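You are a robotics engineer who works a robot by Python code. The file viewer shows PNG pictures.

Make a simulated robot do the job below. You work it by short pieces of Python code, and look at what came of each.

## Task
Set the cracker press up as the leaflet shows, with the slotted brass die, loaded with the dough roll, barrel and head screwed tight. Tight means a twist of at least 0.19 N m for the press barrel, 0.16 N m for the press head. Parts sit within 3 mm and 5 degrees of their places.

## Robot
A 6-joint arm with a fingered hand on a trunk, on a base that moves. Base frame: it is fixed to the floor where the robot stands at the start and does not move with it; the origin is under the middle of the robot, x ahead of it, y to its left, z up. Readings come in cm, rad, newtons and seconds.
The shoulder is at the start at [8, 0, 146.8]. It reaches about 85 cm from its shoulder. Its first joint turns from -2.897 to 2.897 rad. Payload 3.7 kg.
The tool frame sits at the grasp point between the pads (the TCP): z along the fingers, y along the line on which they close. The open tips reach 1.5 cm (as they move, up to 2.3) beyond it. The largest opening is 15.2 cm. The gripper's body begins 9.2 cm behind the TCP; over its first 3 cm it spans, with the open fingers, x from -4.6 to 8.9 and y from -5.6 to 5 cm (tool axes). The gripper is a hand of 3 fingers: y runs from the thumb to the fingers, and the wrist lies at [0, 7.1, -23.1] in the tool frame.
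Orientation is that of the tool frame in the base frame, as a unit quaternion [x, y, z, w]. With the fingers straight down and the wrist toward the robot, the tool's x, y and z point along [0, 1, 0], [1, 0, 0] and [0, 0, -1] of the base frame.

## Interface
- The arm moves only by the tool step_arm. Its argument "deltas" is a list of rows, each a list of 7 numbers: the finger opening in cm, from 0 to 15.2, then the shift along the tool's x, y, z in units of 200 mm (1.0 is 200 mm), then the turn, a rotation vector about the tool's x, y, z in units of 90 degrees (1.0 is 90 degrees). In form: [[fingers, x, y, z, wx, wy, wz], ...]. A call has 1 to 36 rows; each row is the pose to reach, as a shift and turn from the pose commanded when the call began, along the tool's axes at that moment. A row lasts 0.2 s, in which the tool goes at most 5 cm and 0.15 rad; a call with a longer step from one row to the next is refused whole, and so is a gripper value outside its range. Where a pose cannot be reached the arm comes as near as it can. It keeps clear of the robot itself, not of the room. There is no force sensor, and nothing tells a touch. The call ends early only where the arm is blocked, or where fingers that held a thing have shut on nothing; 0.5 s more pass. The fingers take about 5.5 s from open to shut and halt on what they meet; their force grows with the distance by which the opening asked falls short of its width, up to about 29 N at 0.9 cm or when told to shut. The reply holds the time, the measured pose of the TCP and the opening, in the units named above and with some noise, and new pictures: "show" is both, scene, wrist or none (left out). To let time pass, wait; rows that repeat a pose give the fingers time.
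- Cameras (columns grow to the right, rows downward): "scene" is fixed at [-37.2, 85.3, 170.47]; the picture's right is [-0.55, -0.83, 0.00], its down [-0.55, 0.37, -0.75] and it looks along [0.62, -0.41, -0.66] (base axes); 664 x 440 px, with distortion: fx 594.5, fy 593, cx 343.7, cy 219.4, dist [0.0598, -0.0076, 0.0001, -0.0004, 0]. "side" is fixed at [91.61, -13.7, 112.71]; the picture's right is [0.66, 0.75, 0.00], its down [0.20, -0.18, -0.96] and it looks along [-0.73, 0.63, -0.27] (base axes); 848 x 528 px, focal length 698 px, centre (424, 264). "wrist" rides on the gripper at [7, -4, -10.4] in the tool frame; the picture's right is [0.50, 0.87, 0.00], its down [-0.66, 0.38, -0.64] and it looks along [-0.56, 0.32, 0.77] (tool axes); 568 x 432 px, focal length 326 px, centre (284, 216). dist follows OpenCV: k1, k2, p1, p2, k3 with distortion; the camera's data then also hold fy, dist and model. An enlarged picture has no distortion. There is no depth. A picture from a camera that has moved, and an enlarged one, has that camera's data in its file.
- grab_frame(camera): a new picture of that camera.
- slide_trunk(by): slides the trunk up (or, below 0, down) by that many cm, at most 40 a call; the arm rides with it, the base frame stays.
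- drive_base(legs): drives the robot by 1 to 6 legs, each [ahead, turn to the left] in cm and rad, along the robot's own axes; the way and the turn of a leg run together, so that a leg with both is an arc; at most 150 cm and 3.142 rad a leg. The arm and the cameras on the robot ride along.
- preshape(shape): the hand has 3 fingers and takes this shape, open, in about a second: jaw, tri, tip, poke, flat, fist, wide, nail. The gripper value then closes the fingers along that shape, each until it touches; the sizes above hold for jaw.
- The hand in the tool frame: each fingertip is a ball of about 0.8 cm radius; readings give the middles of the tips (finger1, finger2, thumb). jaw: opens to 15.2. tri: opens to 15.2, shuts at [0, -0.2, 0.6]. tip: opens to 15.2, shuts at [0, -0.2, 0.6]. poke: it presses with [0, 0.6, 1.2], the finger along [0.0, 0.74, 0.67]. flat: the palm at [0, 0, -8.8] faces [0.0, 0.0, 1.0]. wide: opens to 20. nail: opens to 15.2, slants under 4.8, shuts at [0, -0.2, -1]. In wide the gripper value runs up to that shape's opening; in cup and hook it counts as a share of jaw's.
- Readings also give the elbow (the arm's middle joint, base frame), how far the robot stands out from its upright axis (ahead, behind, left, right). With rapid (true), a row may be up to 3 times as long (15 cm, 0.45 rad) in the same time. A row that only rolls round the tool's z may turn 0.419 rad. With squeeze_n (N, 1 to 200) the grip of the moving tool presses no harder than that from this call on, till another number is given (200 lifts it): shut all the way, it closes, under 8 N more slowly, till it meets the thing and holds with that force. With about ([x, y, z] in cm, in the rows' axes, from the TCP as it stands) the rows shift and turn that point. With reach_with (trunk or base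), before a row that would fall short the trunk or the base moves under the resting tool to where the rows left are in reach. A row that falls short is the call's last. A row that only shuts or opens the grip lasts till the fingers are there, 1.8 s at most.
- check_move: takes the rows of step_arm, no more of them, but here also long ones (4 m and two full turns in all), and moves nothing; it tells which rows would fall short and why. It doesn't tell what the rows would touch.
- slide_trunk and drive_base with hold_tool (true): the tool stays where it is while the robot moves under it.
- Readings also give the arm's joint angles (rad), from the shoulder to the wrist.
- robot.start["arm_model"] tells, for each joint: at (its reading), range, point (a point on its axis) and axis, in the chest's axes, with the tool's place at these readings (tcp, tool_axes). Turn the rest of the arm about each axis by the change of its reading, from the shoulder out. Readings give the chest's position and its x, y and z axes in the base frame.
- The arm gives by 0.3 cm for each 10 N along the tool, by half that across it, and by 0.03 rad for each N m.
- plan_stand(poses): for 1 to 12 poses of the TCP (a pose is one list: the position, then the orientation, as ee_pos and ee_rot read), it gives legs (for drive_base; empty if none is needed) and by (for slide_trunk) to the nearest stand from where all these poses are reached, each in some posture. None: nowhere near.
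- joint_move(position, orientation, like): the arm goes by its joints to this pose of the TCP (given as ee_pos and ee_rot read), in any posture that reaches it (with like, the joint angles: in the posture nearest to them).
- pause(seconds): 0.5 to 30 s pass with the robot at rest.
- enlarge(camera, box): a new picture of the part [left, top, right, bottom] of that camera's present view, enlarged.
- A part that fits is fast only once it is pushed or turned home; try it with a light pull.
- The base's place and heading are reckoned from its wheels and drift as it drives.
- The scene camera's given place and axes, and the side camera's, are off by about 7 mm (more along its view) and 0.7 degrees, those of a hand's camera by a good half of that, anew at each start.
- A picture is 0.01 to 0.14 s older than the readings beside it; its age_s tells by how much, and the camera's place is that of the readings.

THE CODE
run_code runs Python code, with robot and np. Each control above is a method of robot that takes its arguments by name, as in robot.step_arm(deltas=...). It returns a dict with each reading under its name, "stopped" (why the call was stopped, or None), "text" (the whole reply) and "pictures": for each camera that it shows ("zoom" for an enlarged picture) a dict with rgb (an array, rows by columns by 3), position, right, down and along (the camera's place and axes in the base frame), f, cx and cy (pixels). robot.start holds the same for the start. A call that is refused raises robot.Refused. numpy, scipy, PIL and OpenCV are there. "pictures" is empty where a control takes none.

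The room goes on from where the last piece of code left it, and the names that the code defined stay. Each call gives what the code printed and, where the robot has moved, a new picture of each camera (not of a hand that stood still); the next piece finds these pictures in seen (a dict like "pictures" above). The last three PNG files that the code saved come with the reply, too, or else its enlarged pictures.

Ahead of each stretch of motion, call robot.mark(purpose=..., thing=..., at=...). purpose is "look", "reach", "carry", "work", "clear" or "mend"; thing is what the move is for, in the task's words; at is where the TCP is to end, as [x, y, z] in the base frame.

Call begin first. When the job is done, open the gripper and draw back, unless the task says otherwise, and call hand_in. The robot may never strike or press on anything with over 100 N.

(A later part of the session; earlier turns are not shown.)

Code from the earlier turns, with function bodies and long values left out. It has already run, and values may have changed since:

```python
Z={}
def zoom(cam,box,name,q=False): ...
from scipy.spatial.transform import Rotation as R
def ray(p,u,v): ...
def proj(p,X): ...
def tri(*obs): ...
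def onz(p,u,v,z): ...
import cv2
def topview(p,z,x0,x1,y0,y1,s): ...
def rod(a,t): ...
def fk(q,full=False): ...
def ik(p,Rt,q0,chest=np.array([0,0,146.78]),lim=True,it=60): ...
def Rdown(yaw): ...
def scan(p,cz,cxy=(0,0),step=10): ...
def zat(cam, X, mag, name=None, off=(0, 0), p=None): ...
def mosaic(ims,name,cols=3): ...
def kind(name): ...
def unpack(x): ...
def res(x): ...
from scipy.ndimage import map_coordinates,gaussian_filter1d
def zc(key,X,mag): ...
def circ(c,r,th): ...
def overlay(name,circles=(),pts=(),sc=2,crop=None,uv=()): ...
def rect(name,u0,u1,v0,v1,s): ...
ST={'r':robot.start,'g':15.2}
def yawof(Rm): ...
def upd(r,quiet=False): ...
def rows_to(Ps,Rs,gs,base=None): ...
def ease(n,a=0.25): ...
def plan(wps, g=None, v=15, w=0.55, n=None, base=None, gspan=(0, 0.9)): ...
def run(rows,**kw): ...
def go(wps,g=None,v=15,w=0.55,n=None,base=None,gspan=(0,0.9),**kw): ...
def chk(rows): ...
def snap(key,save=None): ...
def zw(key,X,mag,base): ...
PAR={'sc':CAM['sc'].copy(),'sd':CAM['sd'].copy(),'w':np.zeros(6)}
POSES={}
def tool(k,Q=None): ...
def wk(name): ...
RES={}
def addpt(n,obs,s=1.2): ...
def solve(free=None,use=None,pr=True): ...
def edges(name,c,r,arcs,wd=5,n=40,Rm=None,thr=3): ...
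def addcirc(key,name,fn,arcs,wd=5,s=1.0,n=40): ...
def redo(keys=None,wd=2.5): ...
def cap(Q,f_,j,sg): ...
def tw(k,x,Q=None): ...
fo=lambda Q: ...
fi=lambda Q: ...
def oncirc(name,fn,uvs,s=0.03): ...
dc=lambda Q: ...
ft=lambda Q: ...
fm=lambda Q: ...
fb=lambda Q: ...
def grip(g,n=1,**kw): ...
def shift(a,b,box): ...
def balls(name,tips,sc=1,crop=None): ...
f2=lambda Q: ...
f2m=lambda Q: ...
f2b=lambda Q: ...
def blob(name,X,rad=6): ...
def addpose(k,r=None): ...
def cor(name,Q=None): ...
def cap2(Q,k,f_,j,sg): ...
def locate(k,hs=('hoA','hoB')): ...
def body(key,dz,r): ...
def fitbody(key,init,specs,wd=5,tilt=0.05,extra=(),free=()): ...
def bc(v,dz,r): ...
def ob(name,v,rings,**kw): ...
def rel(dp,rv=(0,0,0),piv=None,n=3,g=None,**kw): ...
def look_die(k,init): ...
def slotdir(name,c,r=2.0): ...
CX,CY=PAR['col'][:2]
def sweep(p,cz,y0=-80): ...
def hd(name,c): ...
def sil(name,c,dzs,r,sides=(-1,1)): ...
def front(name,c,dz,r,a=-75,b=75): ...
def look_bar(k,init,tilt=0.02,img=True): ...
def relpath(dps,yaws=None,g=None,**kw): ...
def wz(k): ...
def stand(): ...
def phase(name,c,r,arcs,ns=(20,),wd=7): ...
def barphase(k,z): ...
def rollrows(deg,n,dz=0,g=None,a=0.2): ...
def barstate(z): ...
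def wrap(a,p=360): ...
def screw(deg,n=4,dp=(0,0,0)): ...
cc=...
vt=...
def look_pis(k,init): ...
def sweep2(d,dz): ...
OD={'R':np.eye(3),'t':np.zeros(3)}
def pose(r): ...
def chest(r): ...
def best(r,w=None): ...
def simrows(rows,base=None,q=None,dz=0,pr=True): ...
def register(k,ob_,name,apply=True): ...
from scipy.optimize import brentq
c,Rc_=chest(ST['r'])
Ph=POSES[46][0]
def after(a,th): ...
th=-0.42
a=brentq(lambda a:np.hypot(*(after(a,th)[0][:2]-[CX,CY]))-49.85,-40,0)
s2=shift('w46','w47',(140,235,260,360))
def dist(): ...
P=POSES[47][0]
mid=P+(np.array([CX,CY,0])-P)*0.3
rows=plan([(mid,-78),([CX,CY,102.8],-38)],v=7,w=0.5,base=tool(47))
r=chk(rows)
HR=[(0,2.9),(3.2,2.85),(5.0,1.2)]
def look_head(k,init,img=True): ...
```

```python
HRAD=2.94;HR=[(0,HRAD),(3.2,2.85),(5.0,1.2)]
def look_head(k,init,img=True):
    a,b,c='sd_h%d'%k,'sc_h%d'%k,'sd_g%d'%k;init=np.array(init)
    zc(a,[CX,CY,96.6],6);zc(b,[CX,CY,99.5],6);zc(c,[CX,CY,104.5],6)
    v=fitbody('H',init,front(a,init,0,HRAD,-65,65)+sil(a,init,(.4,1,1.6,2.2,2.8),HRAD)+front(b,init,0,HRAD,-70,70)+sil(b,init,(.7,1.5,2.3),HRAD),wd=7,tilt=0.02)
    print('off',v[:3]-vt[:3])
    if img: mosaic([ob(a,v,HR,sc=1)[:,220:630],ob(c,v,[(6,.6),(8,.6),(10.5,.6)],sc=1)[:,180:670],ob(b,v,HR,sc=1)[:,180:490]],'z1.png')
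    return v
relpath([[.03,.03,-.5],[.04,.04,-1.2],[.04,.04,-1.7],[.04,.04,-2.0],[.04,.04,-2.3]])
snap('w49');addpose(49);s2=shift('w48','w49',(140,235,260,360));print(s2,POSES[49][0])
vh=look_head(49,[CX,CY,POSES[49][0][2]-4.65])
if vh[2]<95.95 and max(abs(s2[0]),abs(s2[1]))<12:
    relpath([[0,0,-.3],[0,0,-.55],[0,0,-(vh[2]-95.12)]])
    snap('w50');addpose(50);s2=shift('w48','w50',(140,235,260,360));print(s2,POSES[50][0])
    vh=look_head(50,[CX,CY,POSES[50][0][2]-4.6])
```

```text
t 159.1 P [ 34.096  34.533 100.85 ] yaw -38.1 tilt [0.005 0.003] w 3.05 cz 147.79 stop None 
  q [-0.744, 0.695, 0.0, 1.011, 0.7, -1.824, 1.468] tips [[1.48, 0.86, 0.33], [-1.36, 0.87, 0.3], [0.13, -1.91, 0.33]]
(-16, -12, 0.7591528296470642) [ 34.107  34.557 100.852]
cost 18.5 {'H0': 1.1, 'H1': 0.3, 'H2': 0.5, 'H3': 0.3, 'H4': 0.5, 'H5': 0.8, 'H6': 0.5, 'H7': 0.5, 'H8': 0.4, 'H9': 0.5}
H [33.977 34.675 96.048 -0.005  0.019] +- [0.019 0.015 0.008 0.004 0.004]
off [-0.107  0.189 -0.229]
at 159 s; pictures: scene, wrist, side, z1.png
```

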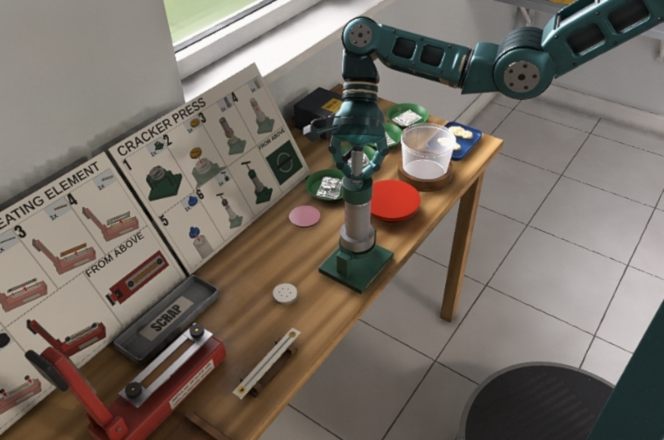

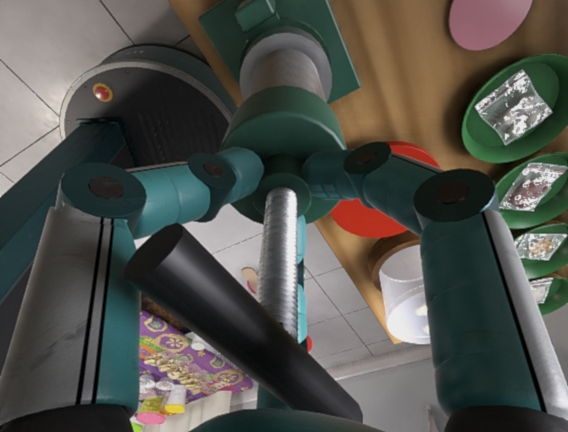

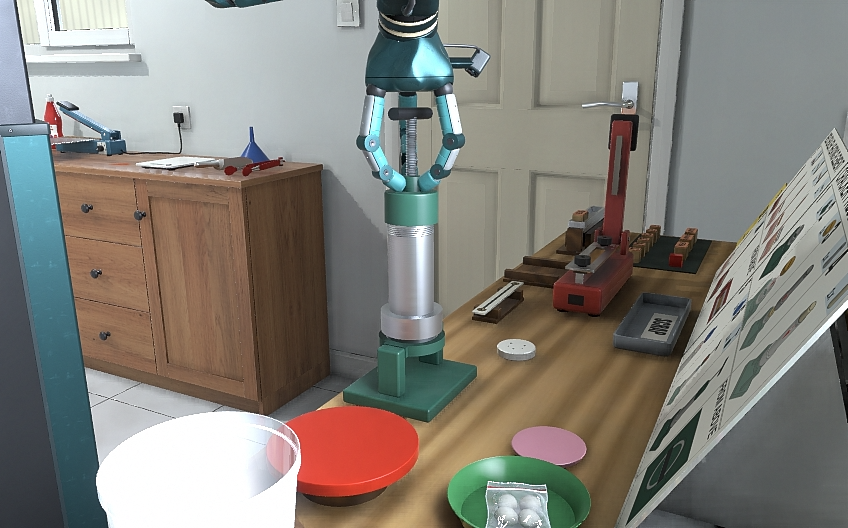

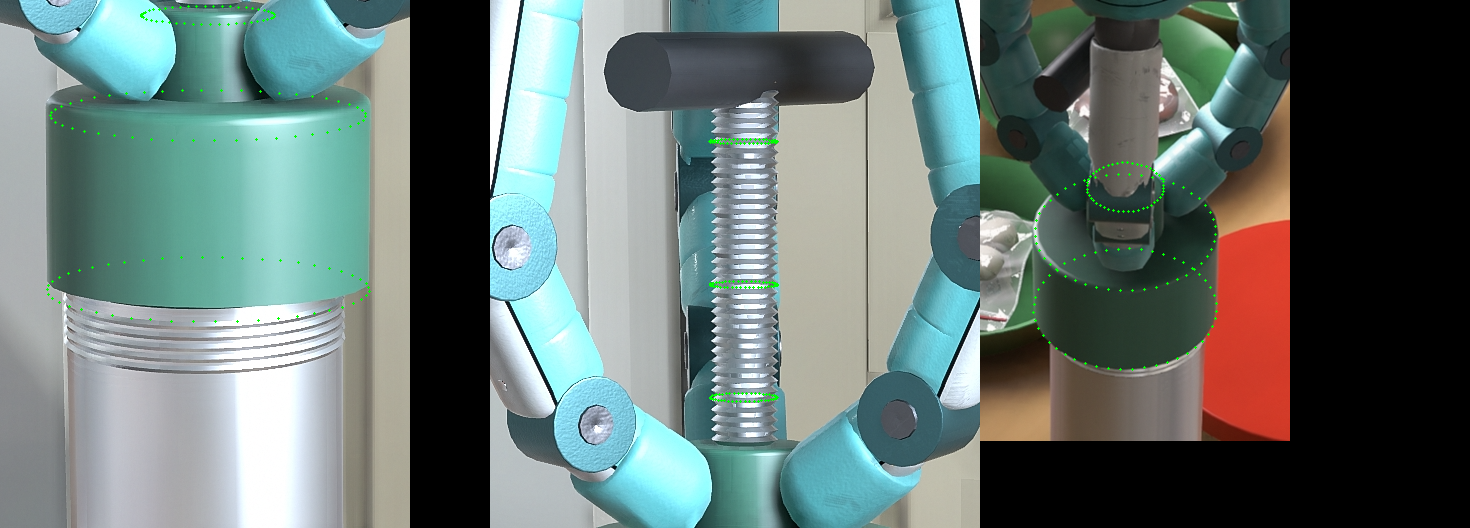

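```python
def fit_head(k,init,hs=None):
    a,b,c='sd_h%d'%k,'sc_h%d'%k,'sd_g%d'%k;init=np.array(init);ex=[]
    if hs:
        PAR['hh']=np.array([np.radians(112.)])
        def f(Q):
            cen,_,Rm=body('H',11.59,0)(Q);u=Rm@[np.cos(Q['hh'][0]),np.sin(Q['hh'][0]),0]
            return np.concatenate([(proj(cor(n,Q),cen+sg*4*u)-uv)/s for n,sg,uv,s in hs])
        RES['hnd']=f;ex=['hnd']
    v=fitbody('H',init,front(a,init,0,HRAD,-65,65)+sil(a,init,(.4,1,1.6,2.2,2.8),HRAD)+front(b,init,0,HRAD,-70,70)+sil(b,init,(.7,1.5,2.3),HRAD),wd=5,tilt=0.04,extra=ex,free=['hh'] if hs else [])
    if hs: RES.pop('hnd');print('handle',np.degrees(PAR.pop('hh')))
    print('off',v[:3]-vt[:3]);return v
vh=fit_head(49,[34.03,34.6,96.25,-.02,.03],[('sd_g49',-1,(637.5-490+180,72),1),('sc_h49',1,(1051-980+180,94),1.5)])
vh48=fit_head(48,[34.03,34.5,98.1,0,.01],[('sd_g48',-1,(505.5-410+220,146),1),('sc_h48',1,(948-820+130,93),1.5)])
mosaic([ob('sd_h49',vh,HR,sc=1)[:441,220:630],ob('sc_h49',vh,HR,sc=2,crop=(vh[:3],440,440))],'z1.png',2)
```

```text
cost 10.9 {'H0': 0.8, 'H1': 0.2, 'H2': 0.1, 'H3': 0.1, 'H4': 0.2, 'H5': 0.1, 'H6': 0.3, 'H7': 0.4, 'H8': 0.1, 'H9': 0.1, 'hnd': 0.9}
H [33.901 34.735 96.195 -0.023  0.037] +- [0.013 0.01  0.006 0.003 0.002]
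handle [113.503]
off [-0.184  0.249 -0.082]
cost 10.0 {'H0': 0.5, 'H1': 0.2, 'H2': 0.3, 'H3': 0.1, 'H4': 0.3, 'H5': 0.2, 'H6': 0.5, 'H7': 0.3, 'H8': 0.8, 'H9': 0.6, 'hnd': 0.4}
H [33.752 34.696 98.035  0.009  0.004] +- [0.012 0.01  0.005 0.003 0.002]
handle [112.977]
off [-0.332  0.209  1.758]
at 159 s; pictures: z1.png
```

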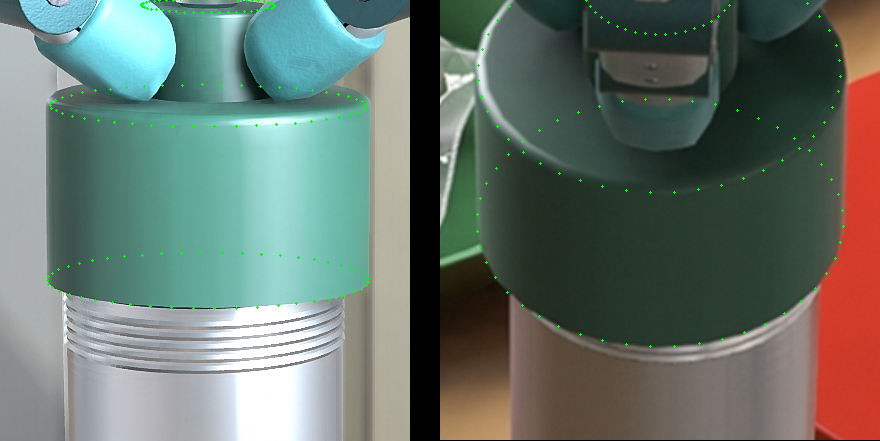

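```python
robot.mark(purpose='mend',thing='press head',at=[CX,CY,99.9])
relpath([[0.05,-.06,.3],[.18,-.22,.36],[.27,-.33,.33]])
snap('w50');addpose(50);s2=shift('w48','w50',(140,235,260,360));print(s2,POSES[50][0])
def pics_head(k): zc('sd_h%d'%k,[CX,CY,96.6],6);zc('sc_h%d'%k,[CX,CY,100.5],6);zc('sd_g%d'%k,[CX,CY,104.5],6)
def show_head(k,v): mosaic([ob('sd_h%d'%k,v,HR,sc=1)[:441,220:630],ob('sd_g%d'%k,v,[(6,.6),(8,.6),(10.5,.6)],sc=1)[:441,220:630],ob('sc_h%d'%k,v,HR,sc=1)[:,130:540]],'z1.png')
pics_head(50)
for i0 in([CX,CY,96.2,-.01,.02],[CX-.12,CY+.12,96.2,-.01,.02]): vh=fit_head(50,i0)
show_head(50,vh)
```

```text
t 160.3 P [ 34.463  34.001 100.71 ] yaw -38.0 tilt [0.004 0.002] w 2.98 cz 147.74 stop None 
  q [-0.733, 0.693, 0.0, 1.014, 0.7, -1.834, 1.464] tips [[1.43, 0.98, 0.47], [-1.36, 0.87, 0.3], [0.13, -1.91, 0.33]]
(-6, 1, 0.9456707239151001) [ 34.438  34.089 100.715]
no edges H0
no edges H0
no edges H0
cost 5.8 {'H1': 0.2, 'H2': 0.3, 'H3': 0.3, 'H4': 0.6, 'H5': 0.4, 'H6': 0.5, 'H7': 0.3, 'H8': 0.1, 'H9': 0.0}
H [34.148 34.37  96.095 -0.03   0.024] +- [0.03  0.024 0.027 0.01  0.008]
off [ 0.064 -0.116 -0.182]
no edges H0
no edges H0
no edges H0
cost 5.5 {'H1': 0.2, 'H2': 0.3, 'H3': 0.3, 'H4': 0.6, 'H5': 0.5, 'H6': 0.5, 'H7': 0.1, 'H8': 0.1, 'H9': 0.1}
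H [34.137 34.382 96.113 -0.032  0.024] +- [0.03  0.024 0.027 0.01  0.008]
off [ 0.053 -0.104 -0.164]
at 160 s; pictures: scene, wrist, side, z1.png
```

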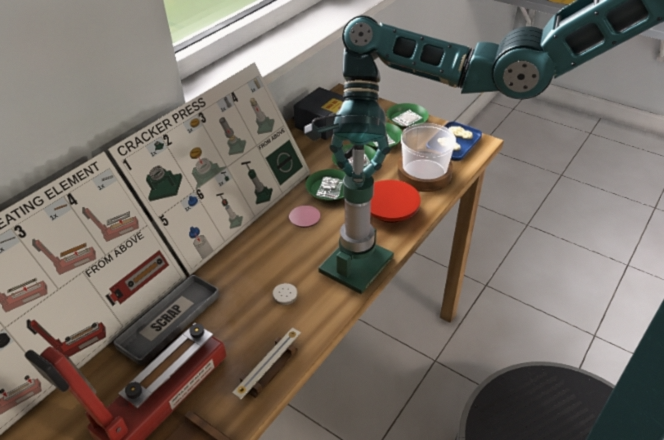

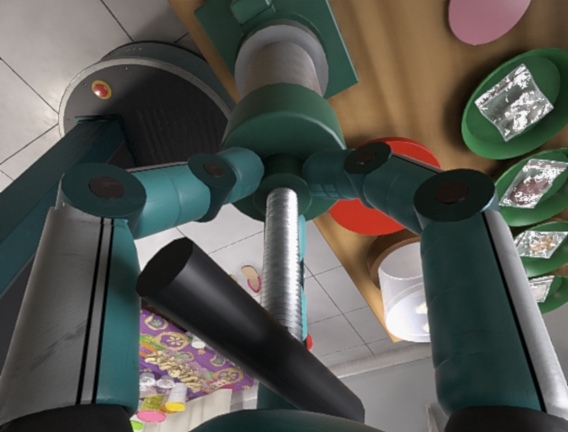

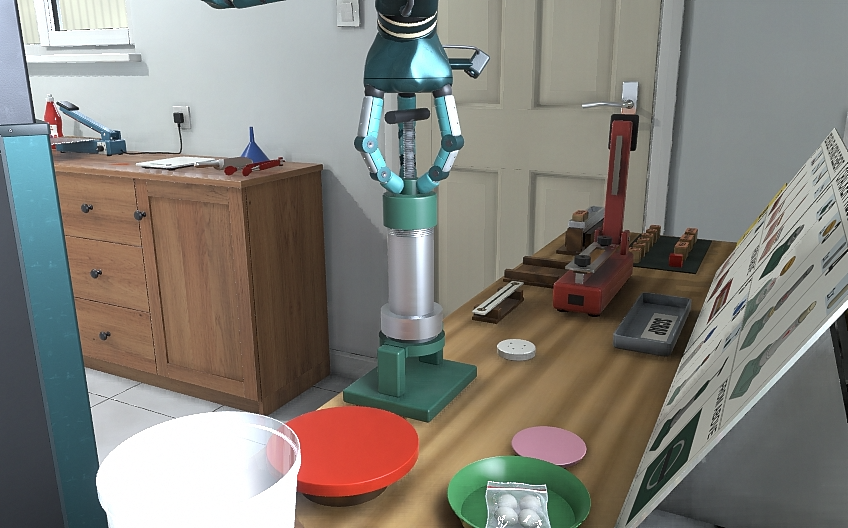

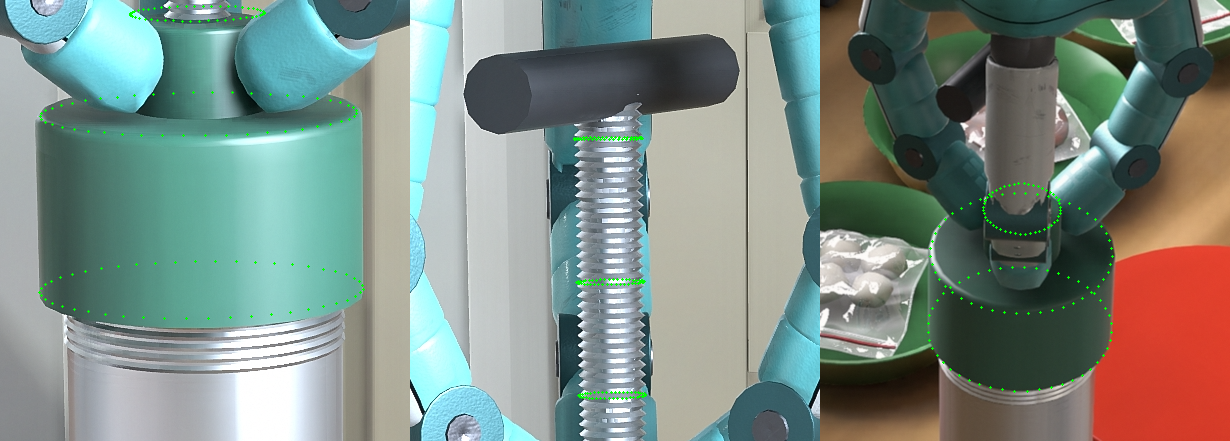

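```python
vh=fit_head(50,[CX-.03,CY,96.03,0,0],[('sd_g50',-1,(497.5-410+220,95),1),('sc_h50',1,(952-820+130,102),1.5)])
show_head(50,vh)
```

```text
cost 19.6 {'H0': 1.1, 'H1': 0.3, 'H2': 0.2, 'H3': 0.1, 'H4': 0.1, 'H5': 0.2, 'H6': 0.6, 'H7': 0.3, 'H8': 0.3, 'H9': 0.3, 'hnd': 0.4}
H [34.147 34.373 96.021 -0.006  0.003] +- [0.012 0.01  0.005 0.003 0.002]
handle [113.014]
off [ 0.062 -0.113 -0.256]
at 160 s; pictures: z1.png
```

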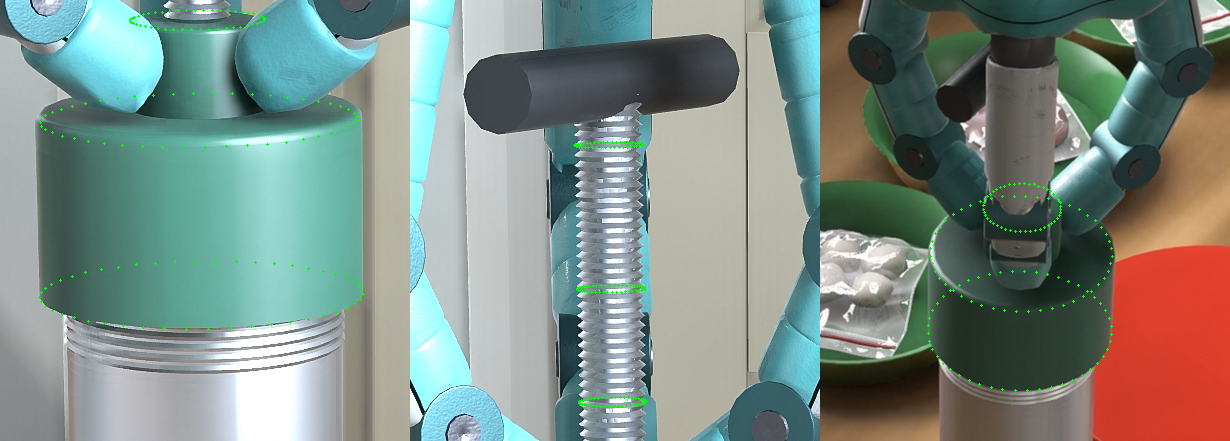

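```python
robot.mark(purpose='carry',thing='press head',at=[CX,CY,99.9])
relpath([[-.03,.06,-.3],[-.04,.09,-.6],[-.04,.09,-.9]],[-1,-1,-1])
snap('w51');addpose(51);s2=shift('w50','w51',(140,235,260,360));print(s2,POSES[51][0])
pics_head(51)
a1=shift('sd_g50','sd_g51',(270,50,350,140));a2=shift('sc_h50','sc_h51',(242,70,290,125));print(a1,a2)
vh=fit_head(51,[CX,CY,POSES[51][0][2]-4.66,0,0],[('sd_g51',-1,(307.5+a1[0],95+a1[1]),1),('sc_h51',1,(262+a2[0],102+a2[1]),1.5)])
show_head(51,vh)
```

```text
t 161.4 P [ 34.344  34.161 100.17 ] yaw -39.1 tilt [0.004 0.002] w 2.99 cz 147.63 stop None 
  q [-0.735, 0.689, 0.0, 0.997, 0.698, -1.805, 1.464] tips [[1.43, 0.98, 0.47], [-1.36, 0.87, 0.3], [0.13, -1.91, 0.33]]
(5, 3, 0.991362452507019) [ 34.351  34.181 100.11 ]
(2, 36, 0.9558838605880737) (-4, 12, 0.9374327063560486)
cost 32.0 {'H0': 1.4, 'H1': 0.5, 'H2': 0.2, 'H3': 0.2, 'H4': 0.3, 'H5': 0.4, 'H6': 0.4, 'H7': 0.2, 'H8': 0.2, 'H9': 0.0, 'hnd': 1.8}
H [34.063 34.496 95.478  0.015 -0.008] +- [0.015 0.012 0.006 0.004 0.003]
handle [111.991]
off [-0.021  0.01  -0.799]
at 161 s; pictures: scene, wrist, side, z1.png
```

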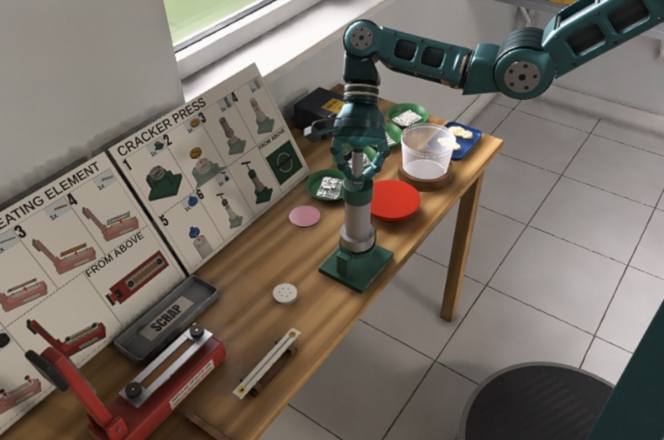

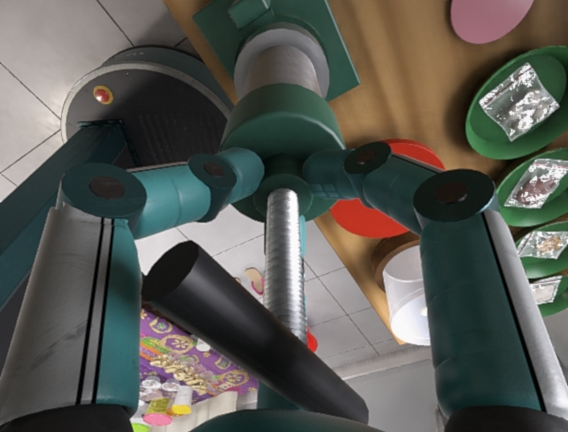

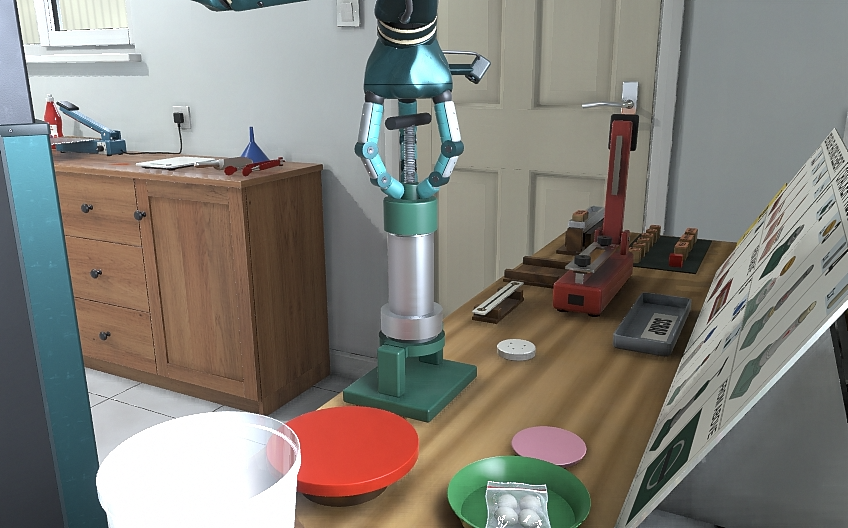

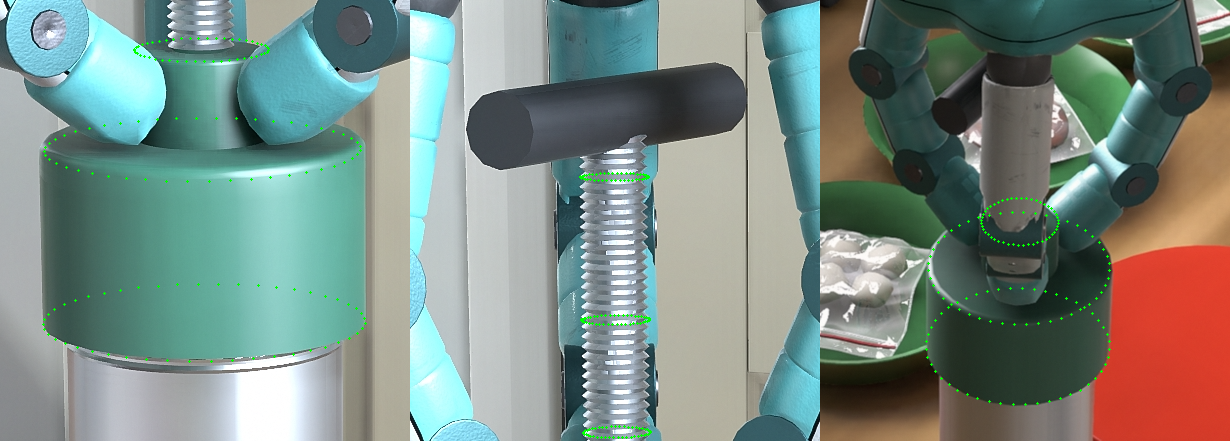

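```python
OD['t']=OD['t']+np.r_[vt[:2]-POSES[51][0][:2],0];print(dist())
def headz(z):
    zc('sd_b',[CX,CY,96.6],6);c=np.array([vt[0],vt[1],z]);h2_,_=hd('sd_b',c);p=cor('sd_b')
    im=np.asarray(p['rgb']).astype(float);gm=im[...,1]-im[...,0]
    uv=proj(p,circ(c,HRAD,np.radians(h2_+np.linspace(-45,45,150))));s=np.arange(-9,9.01,.25);o=[]
    for q in uv:
        pr=map_coordinates(gm,[q[1]+s-.5,np.full_like(s,q[0]-.5)],order=1);a,b=pr[:10].mean(),pr[-10:].mean();o.append(-9+np.clip((pr-b)/(a-b),0,1).sum()*.25)
    return z-np.mean(o)/56.5
HS={'z':headz(95.48),'tot':0.0,'cmd':-39.05};print(HS)
def hscrew(deg,dz=0,n=None,lim=0.9):
    n=n or max(1,int(np.ceil(deg/10)));s=np.arange(1,n+1)/n;P,Rm=pose(ST['r']);Z['w99']=robot.grab_frame(camera='wrist')['pictures']['wrist']
    rows=[[0,0,0,float((0.2*deg/360-dz)*t/20),0,0,float(deg*t/90)] for t in s]
    r=upd(robot.step_arm(deltas=rows),True);ST['g']=0;HS['cmd']-=deg;HS['tot']+=deg;y=yawof(pose(r)[1])
    Z['w98']=robot.grab_frame(camera='wrist')['pictures']['wrist'];s2=shift('w99','w98',(145,235,260,360))
    z=headz(HS['z']-0.2*deg/360);print('tot %.1f yaw %.2f lag %.2f z %.3f (turn by z %.0f)'%(HS['tot'],y,y-HS['cmd'],z,(HS['z']-z)/0.2*360),s2[:2],pose(r)[0],pose(r)[1][:2,2],r['stopped'],end=' ');HS['z']=z
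    return stand()<=1 and y-HS['cmd']<lim and r['stopped'] is None
robot.mark(purpose='work',thing='press head',at=[CX,CY,99.7])
ok=hscrew(42) and hscrew(42,dz=0.1)
snap('w52');addpose(52);pics_head(52);show_head(52,np.array([vt[0],vt[1],HS['z'],0,0]))
```

```text
(np.float64(49.74145227339352), np.float64(45.67523324019856))
{'z': np.float64(95.47754895459384), 'tot': 0.0, 'cmd': -39.05}
tot 42.0 yaw -80.93 lag 0.12 z 95.451 (turn by z 47) (48, 50) [ 33.967  34.487 100.18 ] [-0.006 -0.   ] None stand [(0, 0, 1.0), (0, 0, 0.99), (0, 0, 1.0)]
tot 84.0 yaw -122.96 lag 0.09 z 95.421 (turn by z 54) (228, -175) [ 33.917  34.448 100.04 ] [-0.004  0.001] None stand [(0, 0, 1.0), (0, 0, 0.99), (0, 0, 1.0)]
at 164 s; pictures: scene, wrist, side, z1.png
```

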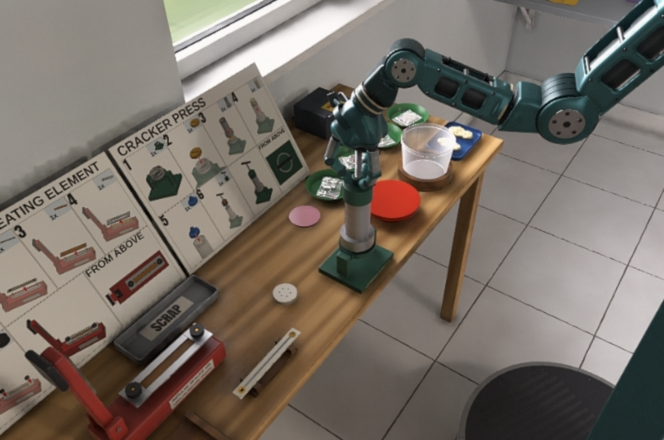

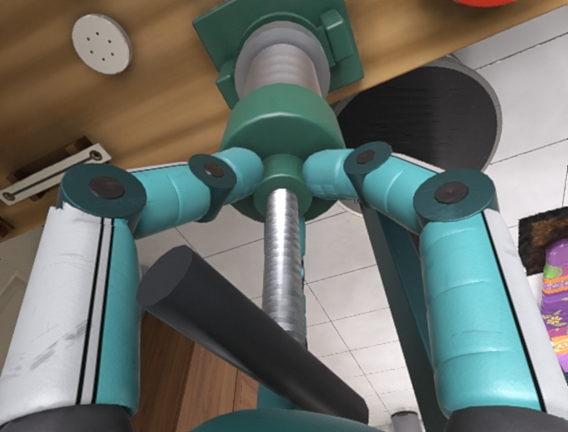

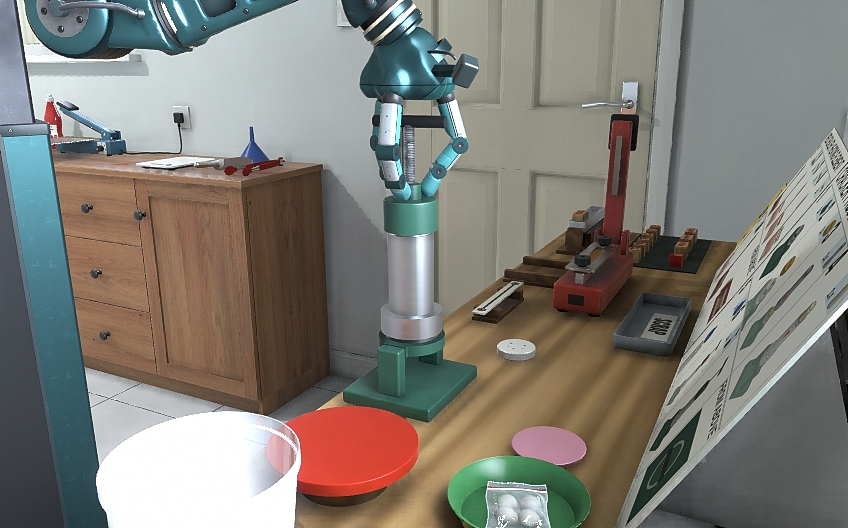

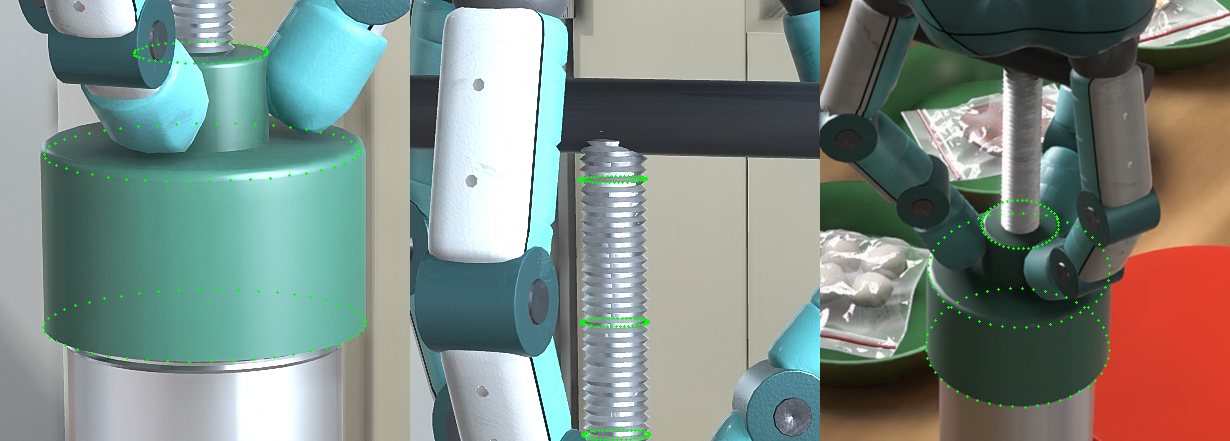

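```python
def regrip(dz0=0.0,back=120,lift=2.0,dxy=(0,0),close=True):
    P,Rm=pose(ST['r']);d=Rm.T@np.r_[dxy,0]/20
    A=[[g,float(d[0]*t),float(d[1]*t),-(dz0+lift)*t/20,0,0,0] for g,t in zip((3.6,4.2,4.8,5.3,5.8,6.3),(.08,.25,.5,.75,.92,1))]
    r=upd(robot.step_arm(deltas=A),True);ST['g']=6.3
    if r['stopped'] or r['grip_width']<5.8: print('open?',r['text']);return False
    ang=np.array([.05,.17,.33,.5,.66,.8,.87,.935,.98,1,1])*back;dn=np.array([0,0,0,0,0,0,.06,.25,.55,.85,1])*lift
    B=[[6.3,0,0,float(z/20),0,0,float(-a/90)] for a,z in zip(ang,dn)]
    B[-2][0]=5.8;B[-1][0]=5.2
    c=robot.check_move(deltas=B)
    if 'short' in c['text'].split('\n')[0]: print(c['text']);simrows(B);return False
    r=upd(robot.step_arm(deltas=B),True);ST['g']=5.2;HS['cmd']+=back
    z=headz(HS['z']);print('back: yaw %.2f cmd %.2f'%(yawof(pose(r)[1]),HS['cmd']),best(r)[0],pose(r)[1][:2,2],'z %.3f'%z,r['joint angles'],r['stopped']);HS['z']=z
    if r['stopped']: return False
    if close: r=upd(robot.step_arm(deltas=[[0,0,0,0,0,0,0]]),True);ST['g']=0;print('grip',r['grip_width'],r['fingertips'])
    return True
ok=regrip(dz0=0.25,dxy=(0.06,0),close=False)
snap('w53');addpose(53);pics_head(53);show_head(53,np.array([vt[0],vt[1],HS['z'],0,0]))
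```

```text
back: yaw -3.25 cmd -3.05 [ 34.062  34.477 100.205] [-0.003  0.003] z 95.419 [-0.775, 0.899, 0.0, 0.574, 0.501, -1.974, 0.834] None
at 169 s; pictures: scene, wrist, side, z1.png
```

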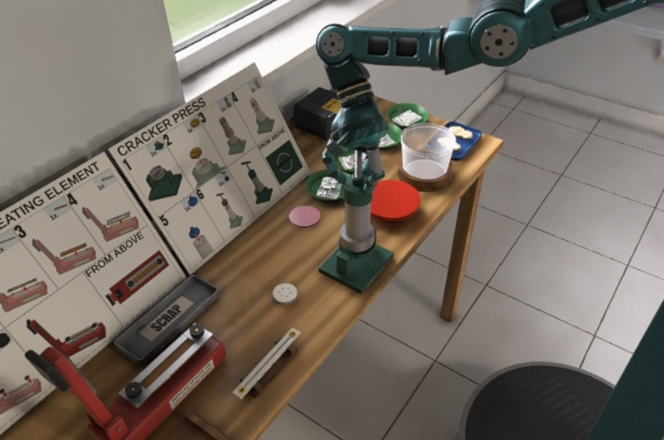

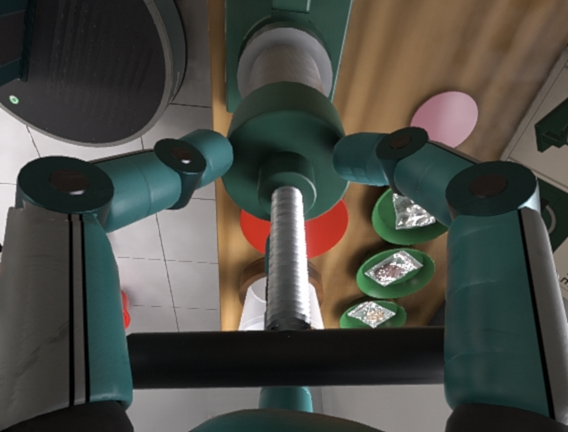

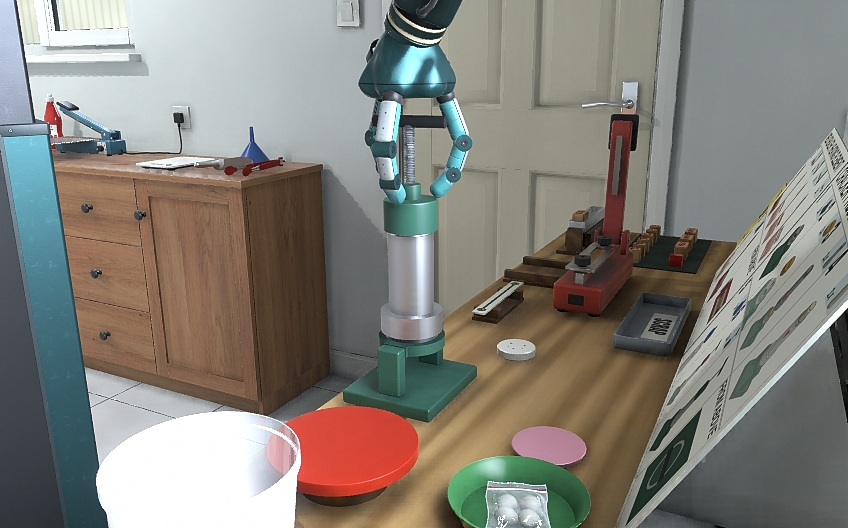

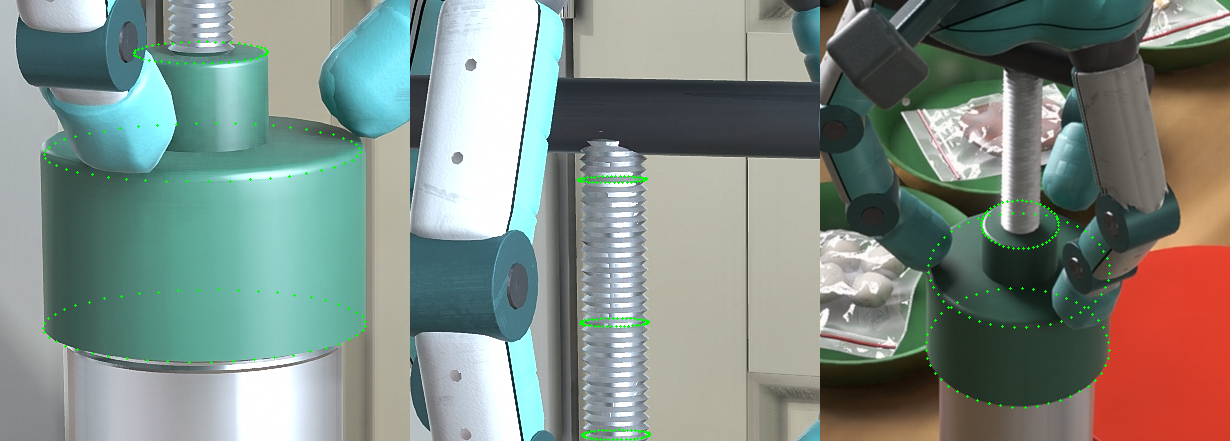

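```python
def hscrew(deg,dz=0,n=None,lim=0.7):
    n=n or max(1,int(np.ceil(deg/11)));s=np.arange(1,n+1)/n
    rows=[[0,0,0,float((0.2*deg/360-dz)*t/20),0,0,float(deg*t/90)] for t in s]
    r=upd(robot.step_arm(deltas=rows),True);ST['g']=0;HS['cmd']-=deg;HS['tot']+=deg;y=yawof(pose(r)[1])
    z=headz(HS['z']-0.2*deg/360);print('tot %.1f yaw %.2f lag %.2f z %.3f (turn by z %.0f)'%(HS['tot'],y,y-HS['cmd'],z,(HS['z']-z)/0.2*360),pose(r)[0],pose(r)[1][:2,2],r['stopped'],end=' ');HS['z']=z
    return stand()<=1 and y-HS['cmd']<lim and r['stopped'] is None
def wpic(): return np.asarray(robot.grab_frame(camera='wrist')['pictures']['wrist']['rgb']).astype(np.uint8)[60:,90:480]
W=[]
grip(0);W.append(wpic())
ok=hscrew(60,dz=-0.04) and hscrew(60);W.append(wpic())
ok=ok and regrip();W.append(wpic())
ok=ok and hscrew(72) and hscrew(48)
mosaic(W,'z1.png')
```

```text
t 170.8 P [ 33.858  34.538 100.22 ] yaw -3.2 tilt [-0.004  0.002] w 2.68 cz 147.76 stop None 
  q [-0.775, 0.899, 0.0, 0.572, 0.503, -1.974, 0.836] tips [[1.8, 0.96, 0.36], [-1.58, 0.97, 0.3], [0.06, -1.66, 0.52]]
tot 144.0 yaw -63.04 lag 0.01 z 95.375 (turn by z 79) [ 33.859  34.718 100.15 ] [-0.004 -0.001] None stand [(0, 0, 1.0), (0, 0, 0.99), (0, 0, 1.0)]
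tot 204.0 yaw -122.85 lag 0.20 z 95.340 (turn by z 62) [ 33.999  34.827 100.22 ] [-0.002  0.009] None stand [(0, 0, 1.0), (0, 0, 0.99), (0, 0, 1.0)]
back: yaw -2.92 cmd -3.05 [ 34.022  34.468 100.093] [0.004 0.001] z 95.343 [-0.777, 0.899, 0.0, 0.571, 0.494, -1.967, 0.831] None
grip 2.92 [[1.68, 1.04, 0.36], [-1.15, 0.61, 0.51], [0.09, -1.96, 0.42]]
tot 276.0 yaw -74.59 lag 0.46 z 95.312 (turn by z 56) [ 33.727  34.329 100.02 ] [-0.008 -0.003] None stand [(0, 0, 1.0), (0, 0, 0.99), (0, 0, 1.0)]
tot 324.0 yaw -122.74 lag 0.31 z 95.288 (turn by z 43) [ 33.628  34.579 100.01 ] [-0.003  0.003] None stand [(0, 0, 1.0), (0, 0, 0.99), (0, 0, 1.0)]
at 185 s; pictures: scene, wrist, side, z1.png
```

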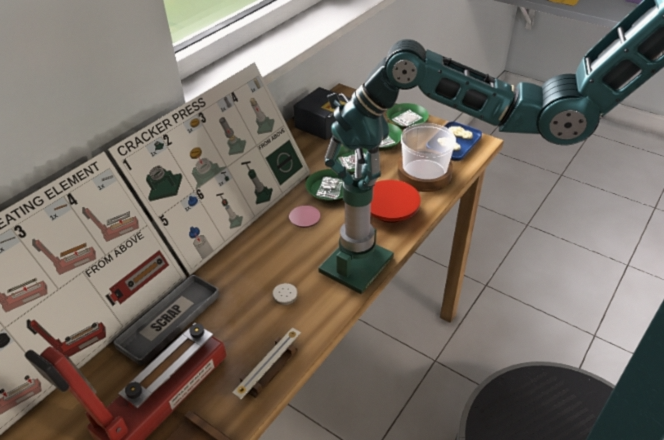

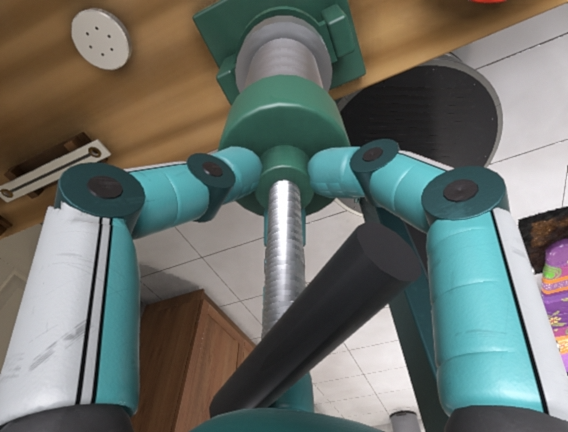

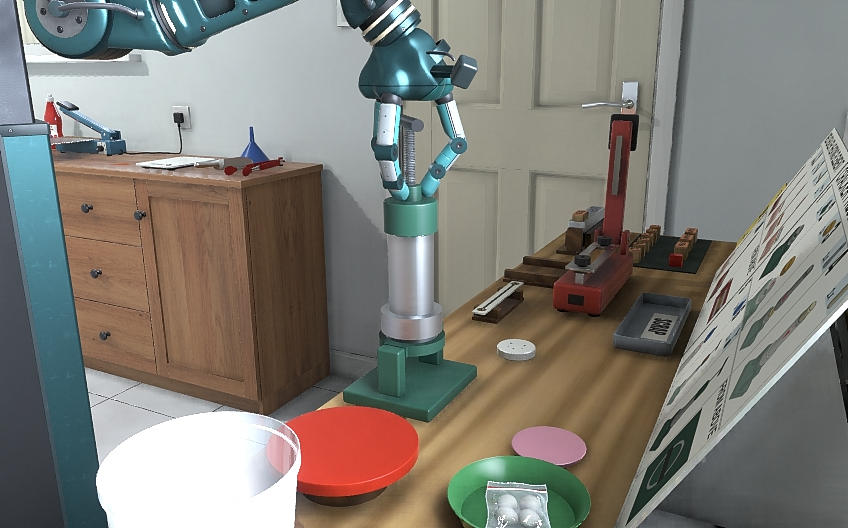

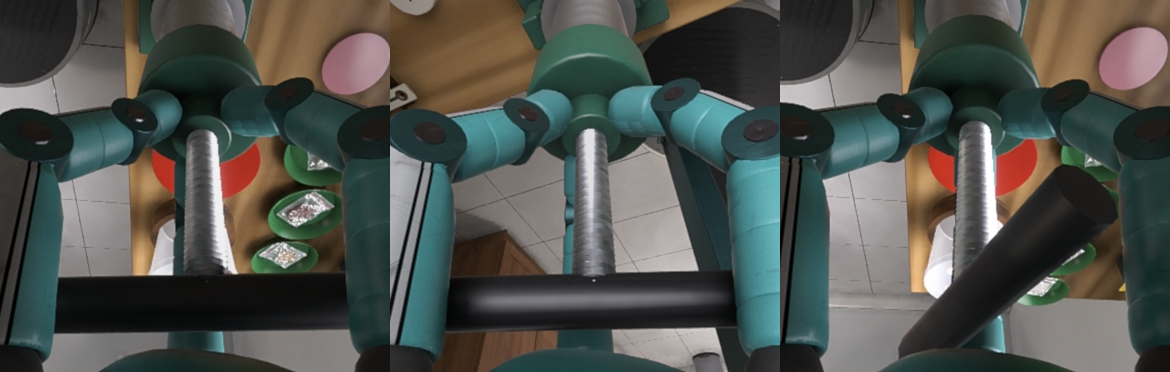

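```python
def close(n):
    r=upd(robot.step_arm(deltas=[[0,0,0,0,0,0,0]],squeeze_n=n),True);ST['g']=0;print('grip',r['time'],r['grip_width'],r['fingertips'],pose(r)[0]);return r['grip_width']<3.4
W=[]
ok=regrip(close=False) and close(7);W.append(wpic())
ok=ok and hscrew(43) and hscrew(38) and hscrew(39);W.append(wpic())
ok=ok and regrip(close=False) and close(7);W.append(wpic())
ok=ok and hscrew(16) and hscrew(43) and hscrew(44) and hscrew(17)
print(ok);mosaic(W,'z1.png')
```

```text
back: yaw -3.25 cmd -3.05 [ 34.175  34.476 100.073] [ 0.001 -0.001] z 95.292 [-0.775, 0.906, 0.0, 0.555, 0.496, -1.962, 0.829] None
grip 191.3 2.41 [[1.76, 1.08, 0.4], [-1.33, 0.67, 0.59], [-0.05, -1.85, 0.46]] [ 33.996  34.237 100.01 ]
tot 367.0 yaw -46.18 lag -0.13 z 95.273 (turn by z 35) [ 33.737  34.339 100.23 ] [-0.004 -0.001] None stand [(0, 0, 1.0), (0, 0, 0.99), (0, 0, 1.0)]
tot 405.0 yaw -83.91 lag 0.14 z 95.251 (turn by z 40) [ 33.798  34.558 100.17 ] [-0.002  0.002] None stand [(0, 0, 1.0), (0, 0, 0.99), (0, 0, 1.0)]
tot 444.0 yaw -122.85 lag 0.20 z 95.227 (turn by z 42) [ 33.859  34.738 100.02 ] [-0.005  0.006] None stand [(0, 0, 1.0), (0, 0, 0.99), (0, 0, 1.0)]
back: yaw -3.09 cmd -3.05 [ 34.148  34.482 100.045] [-0.001  0.007] z 95.230 [-0.773, 0.904, 0.0, 0.559, 0.499, -1.962, 0.824] None
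grip 202.1 2.56 [[1.96, 1.11, 0.4], [-1.32, 0.73, 0.48], [-0.05, -1.85, 0.53]] [34.026 34.317 99.93 ]
tot 460.0 yaw -19.04 lag 0.01 z 95.221 (turn by z 17) [33.876 34.238 99.91 ] [ 0.001 -0.002] None stand [(0, 0, 1.0), (0, 0, 0.99), (0, 0, 1.0)]
tot 503.0 yaw -61.98 lag 0.07 z 95.196 (turn by z 45) [ 34.018  34.577 100.01 ] [-0.001 -0.002] None stand [(0, 0, 1.0), (0, 0, 0.99), (0, 0, 1.0)]
tot 547.0 yaw -106.20 lag -0.15 z 95.170 (turn by z 46) [33.779 34.678 99.93 ] [-0.008  0.003] None stand [(0, 0, 1.0), (0, 0, 0.99), (0, 0, 0.99)]
tot 564.0 yaw -122.85 lag 0.20 z 95.159 (turn by z 20) [ 33.83   34.848 100.01 ] [-0.009  0.005] None stand [(0, 0, 1.0), (0, 0, 0.99), (1, 0, 0.99)]
True
at 206 s; pictures: scene, wrist, side, z1.png
```

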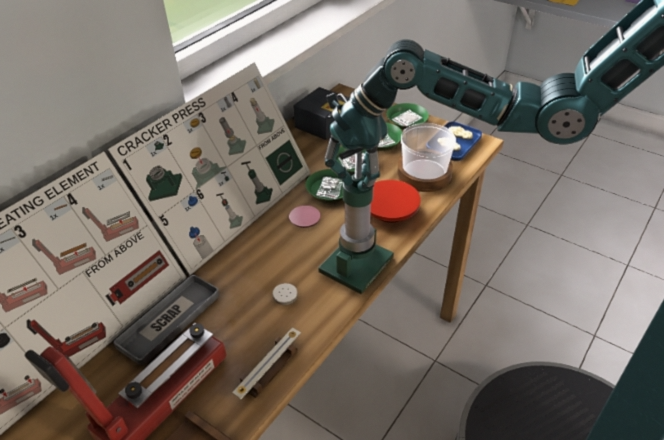

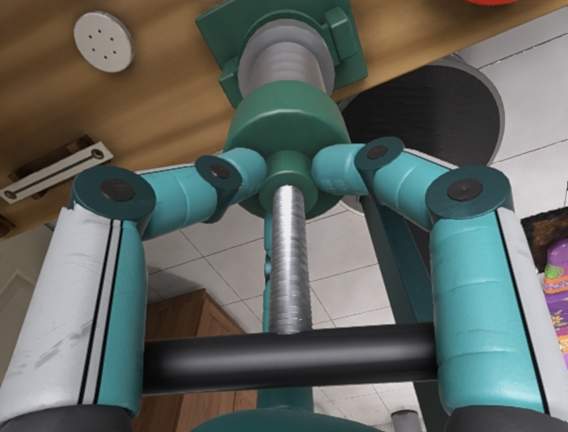

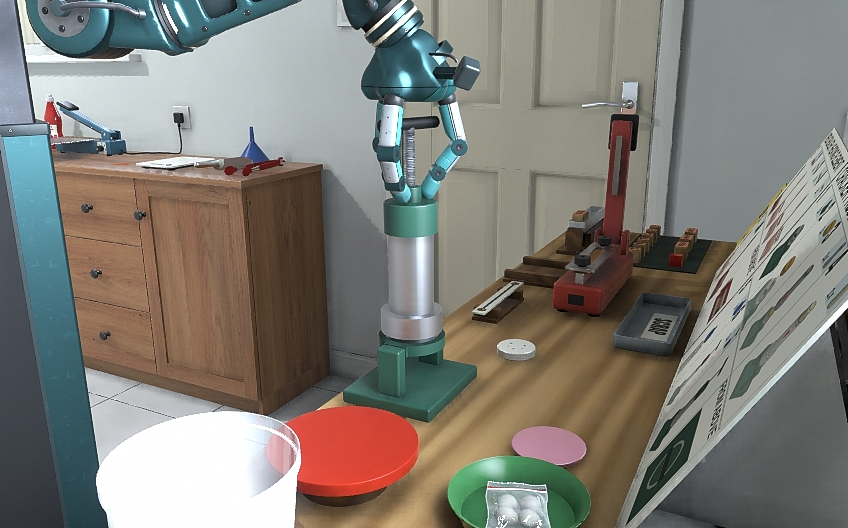

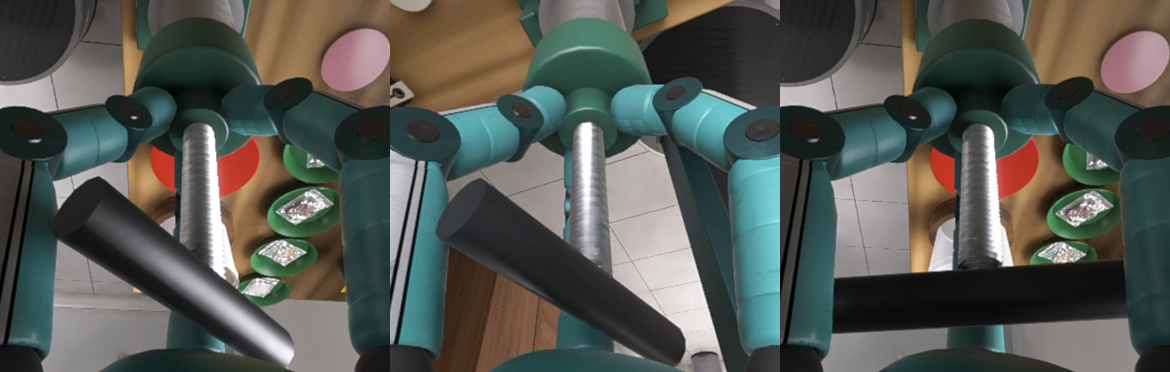

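```python
def subshift(a,b,box):
    l,t,r_,b_=box
    g=lambda n:cv2.Laplacian(cv2.GaussianBlur(np.log(np.asarray(Z[n]['rgb']).astype(np.float32)+8),(0,0),1.5),cv2.CV_32F)
    m=cv2.matchTemplate(g(b),g(a)[t:b_,l:r_],cv2.TM_CCOEFF_NORMED);_,mx,_,(x,y)=cv2.minMaxLoc(m)
    f=lambda u,v,w:0.5*(u-w)/(u-2*v+w)
    return np.array([x-l+f(*m[y,x-1:x+2]),y-t+f(*m[y-1:y+2,x]),mx])
def stand2():
    Z['sd_now']=zoom('side',[338,340,484,430],None);print([subshift('sd_ref','sd_now',b) for b in [(10,270,110,400),(470,380,580,500),(740,120,840,250),(215,20,420,120)]])
stand2()
def handle(z,guess):
    zc('sd_hn',[CX,CY,z+11.6],6);zc('sc_hn',[CX,CY,z+9],6)
    c=np.array([vt[0],vt[1],z+11.59]);ims=[]
    for n in('sd_hn','sc_hn'):
        uv=[]
        for sg in(-1,1):
            u=np.array([np.cos(np.radians(guess)),np.sin(np.radians(guess)),0]);w=np.cross([0,0,1],u);t=np.linspace(0,2*np.pi,16)[:,None]
            uv+=list(proj(cor(n),c+sg*4*u+0.66*(np.cos(t)*w+np.sin(t)*np.array([0,0,1]))))
        ims.append(overlay(n,uv=uv,sc=1,crop=(c,520,240)))
    return ims
mosaic(handle(HS['z'],112-564),'z1.png',2)
```

```text
[array([ 0.127, -0.068,  0.981]), array([-0.054,  0.08 ,  0.958]), array([0.47 , 0.131, 0.924]), array([ 0.134, -0.   ,  0.987])]
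at 206 s; pictures: z1.png
```

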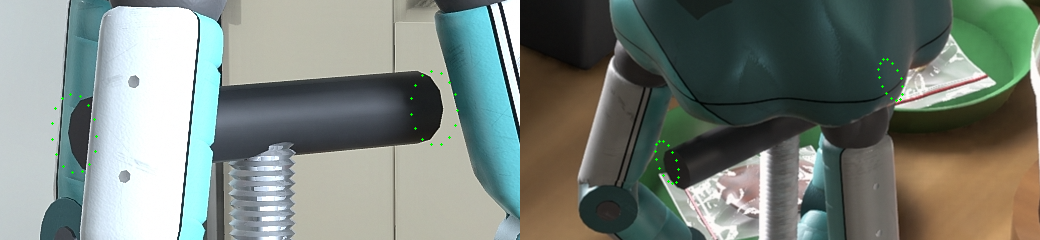

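```python
HS['tot']-=7.5
W=[]
ok=regrip(dz0=0.12,back=67.5,dxy=(-0.04,0),close=False) and close(10);W.append(wpic())
ok=ok and hscrew(34) and hscrew(33.5);W.append(wpic())
print(ok);mosaic(W,'z1.png');mosaic(handle(HS['z'],112-HS['tot']),'z2.png',2)
```

```text
back: yaw -55.53 cmd -55.55 [ 34.06   34.59  100.083] [0.004 0.001] z 95.161 [-0.733, 0.611, 0.0, 1.143, 0.7, -1.674, 1.73] None
grip 212.8 1.8 [[1.62, 0.88, 0.62], [-1.49, 0.83, 0.63], [0.02, -1.84, 0.67]] [ 34.008  34.627 100.02 ]
tot 590.5 yaw -89.64 lag -0.09 z 95.143 (turn by z 33) [ 34.167  34.476 100.04 ] [0.006 0.002] None stand [(0, 0, 1.0), (0, 0, 0.99), (1, 0, 0.99)]
tot 624.0 yaw -123.32 lag -0.27 z 95.126 (turn by z 32) [ 34.157  34.466 100.03 ] [0.004 0.001] None stand [(0, 0, 1.0), (0, 0, 0.99), (1, 0, 0.99)]
True
at 215 s; pictures: scene, wrist, side, z1.png, z2.png
```

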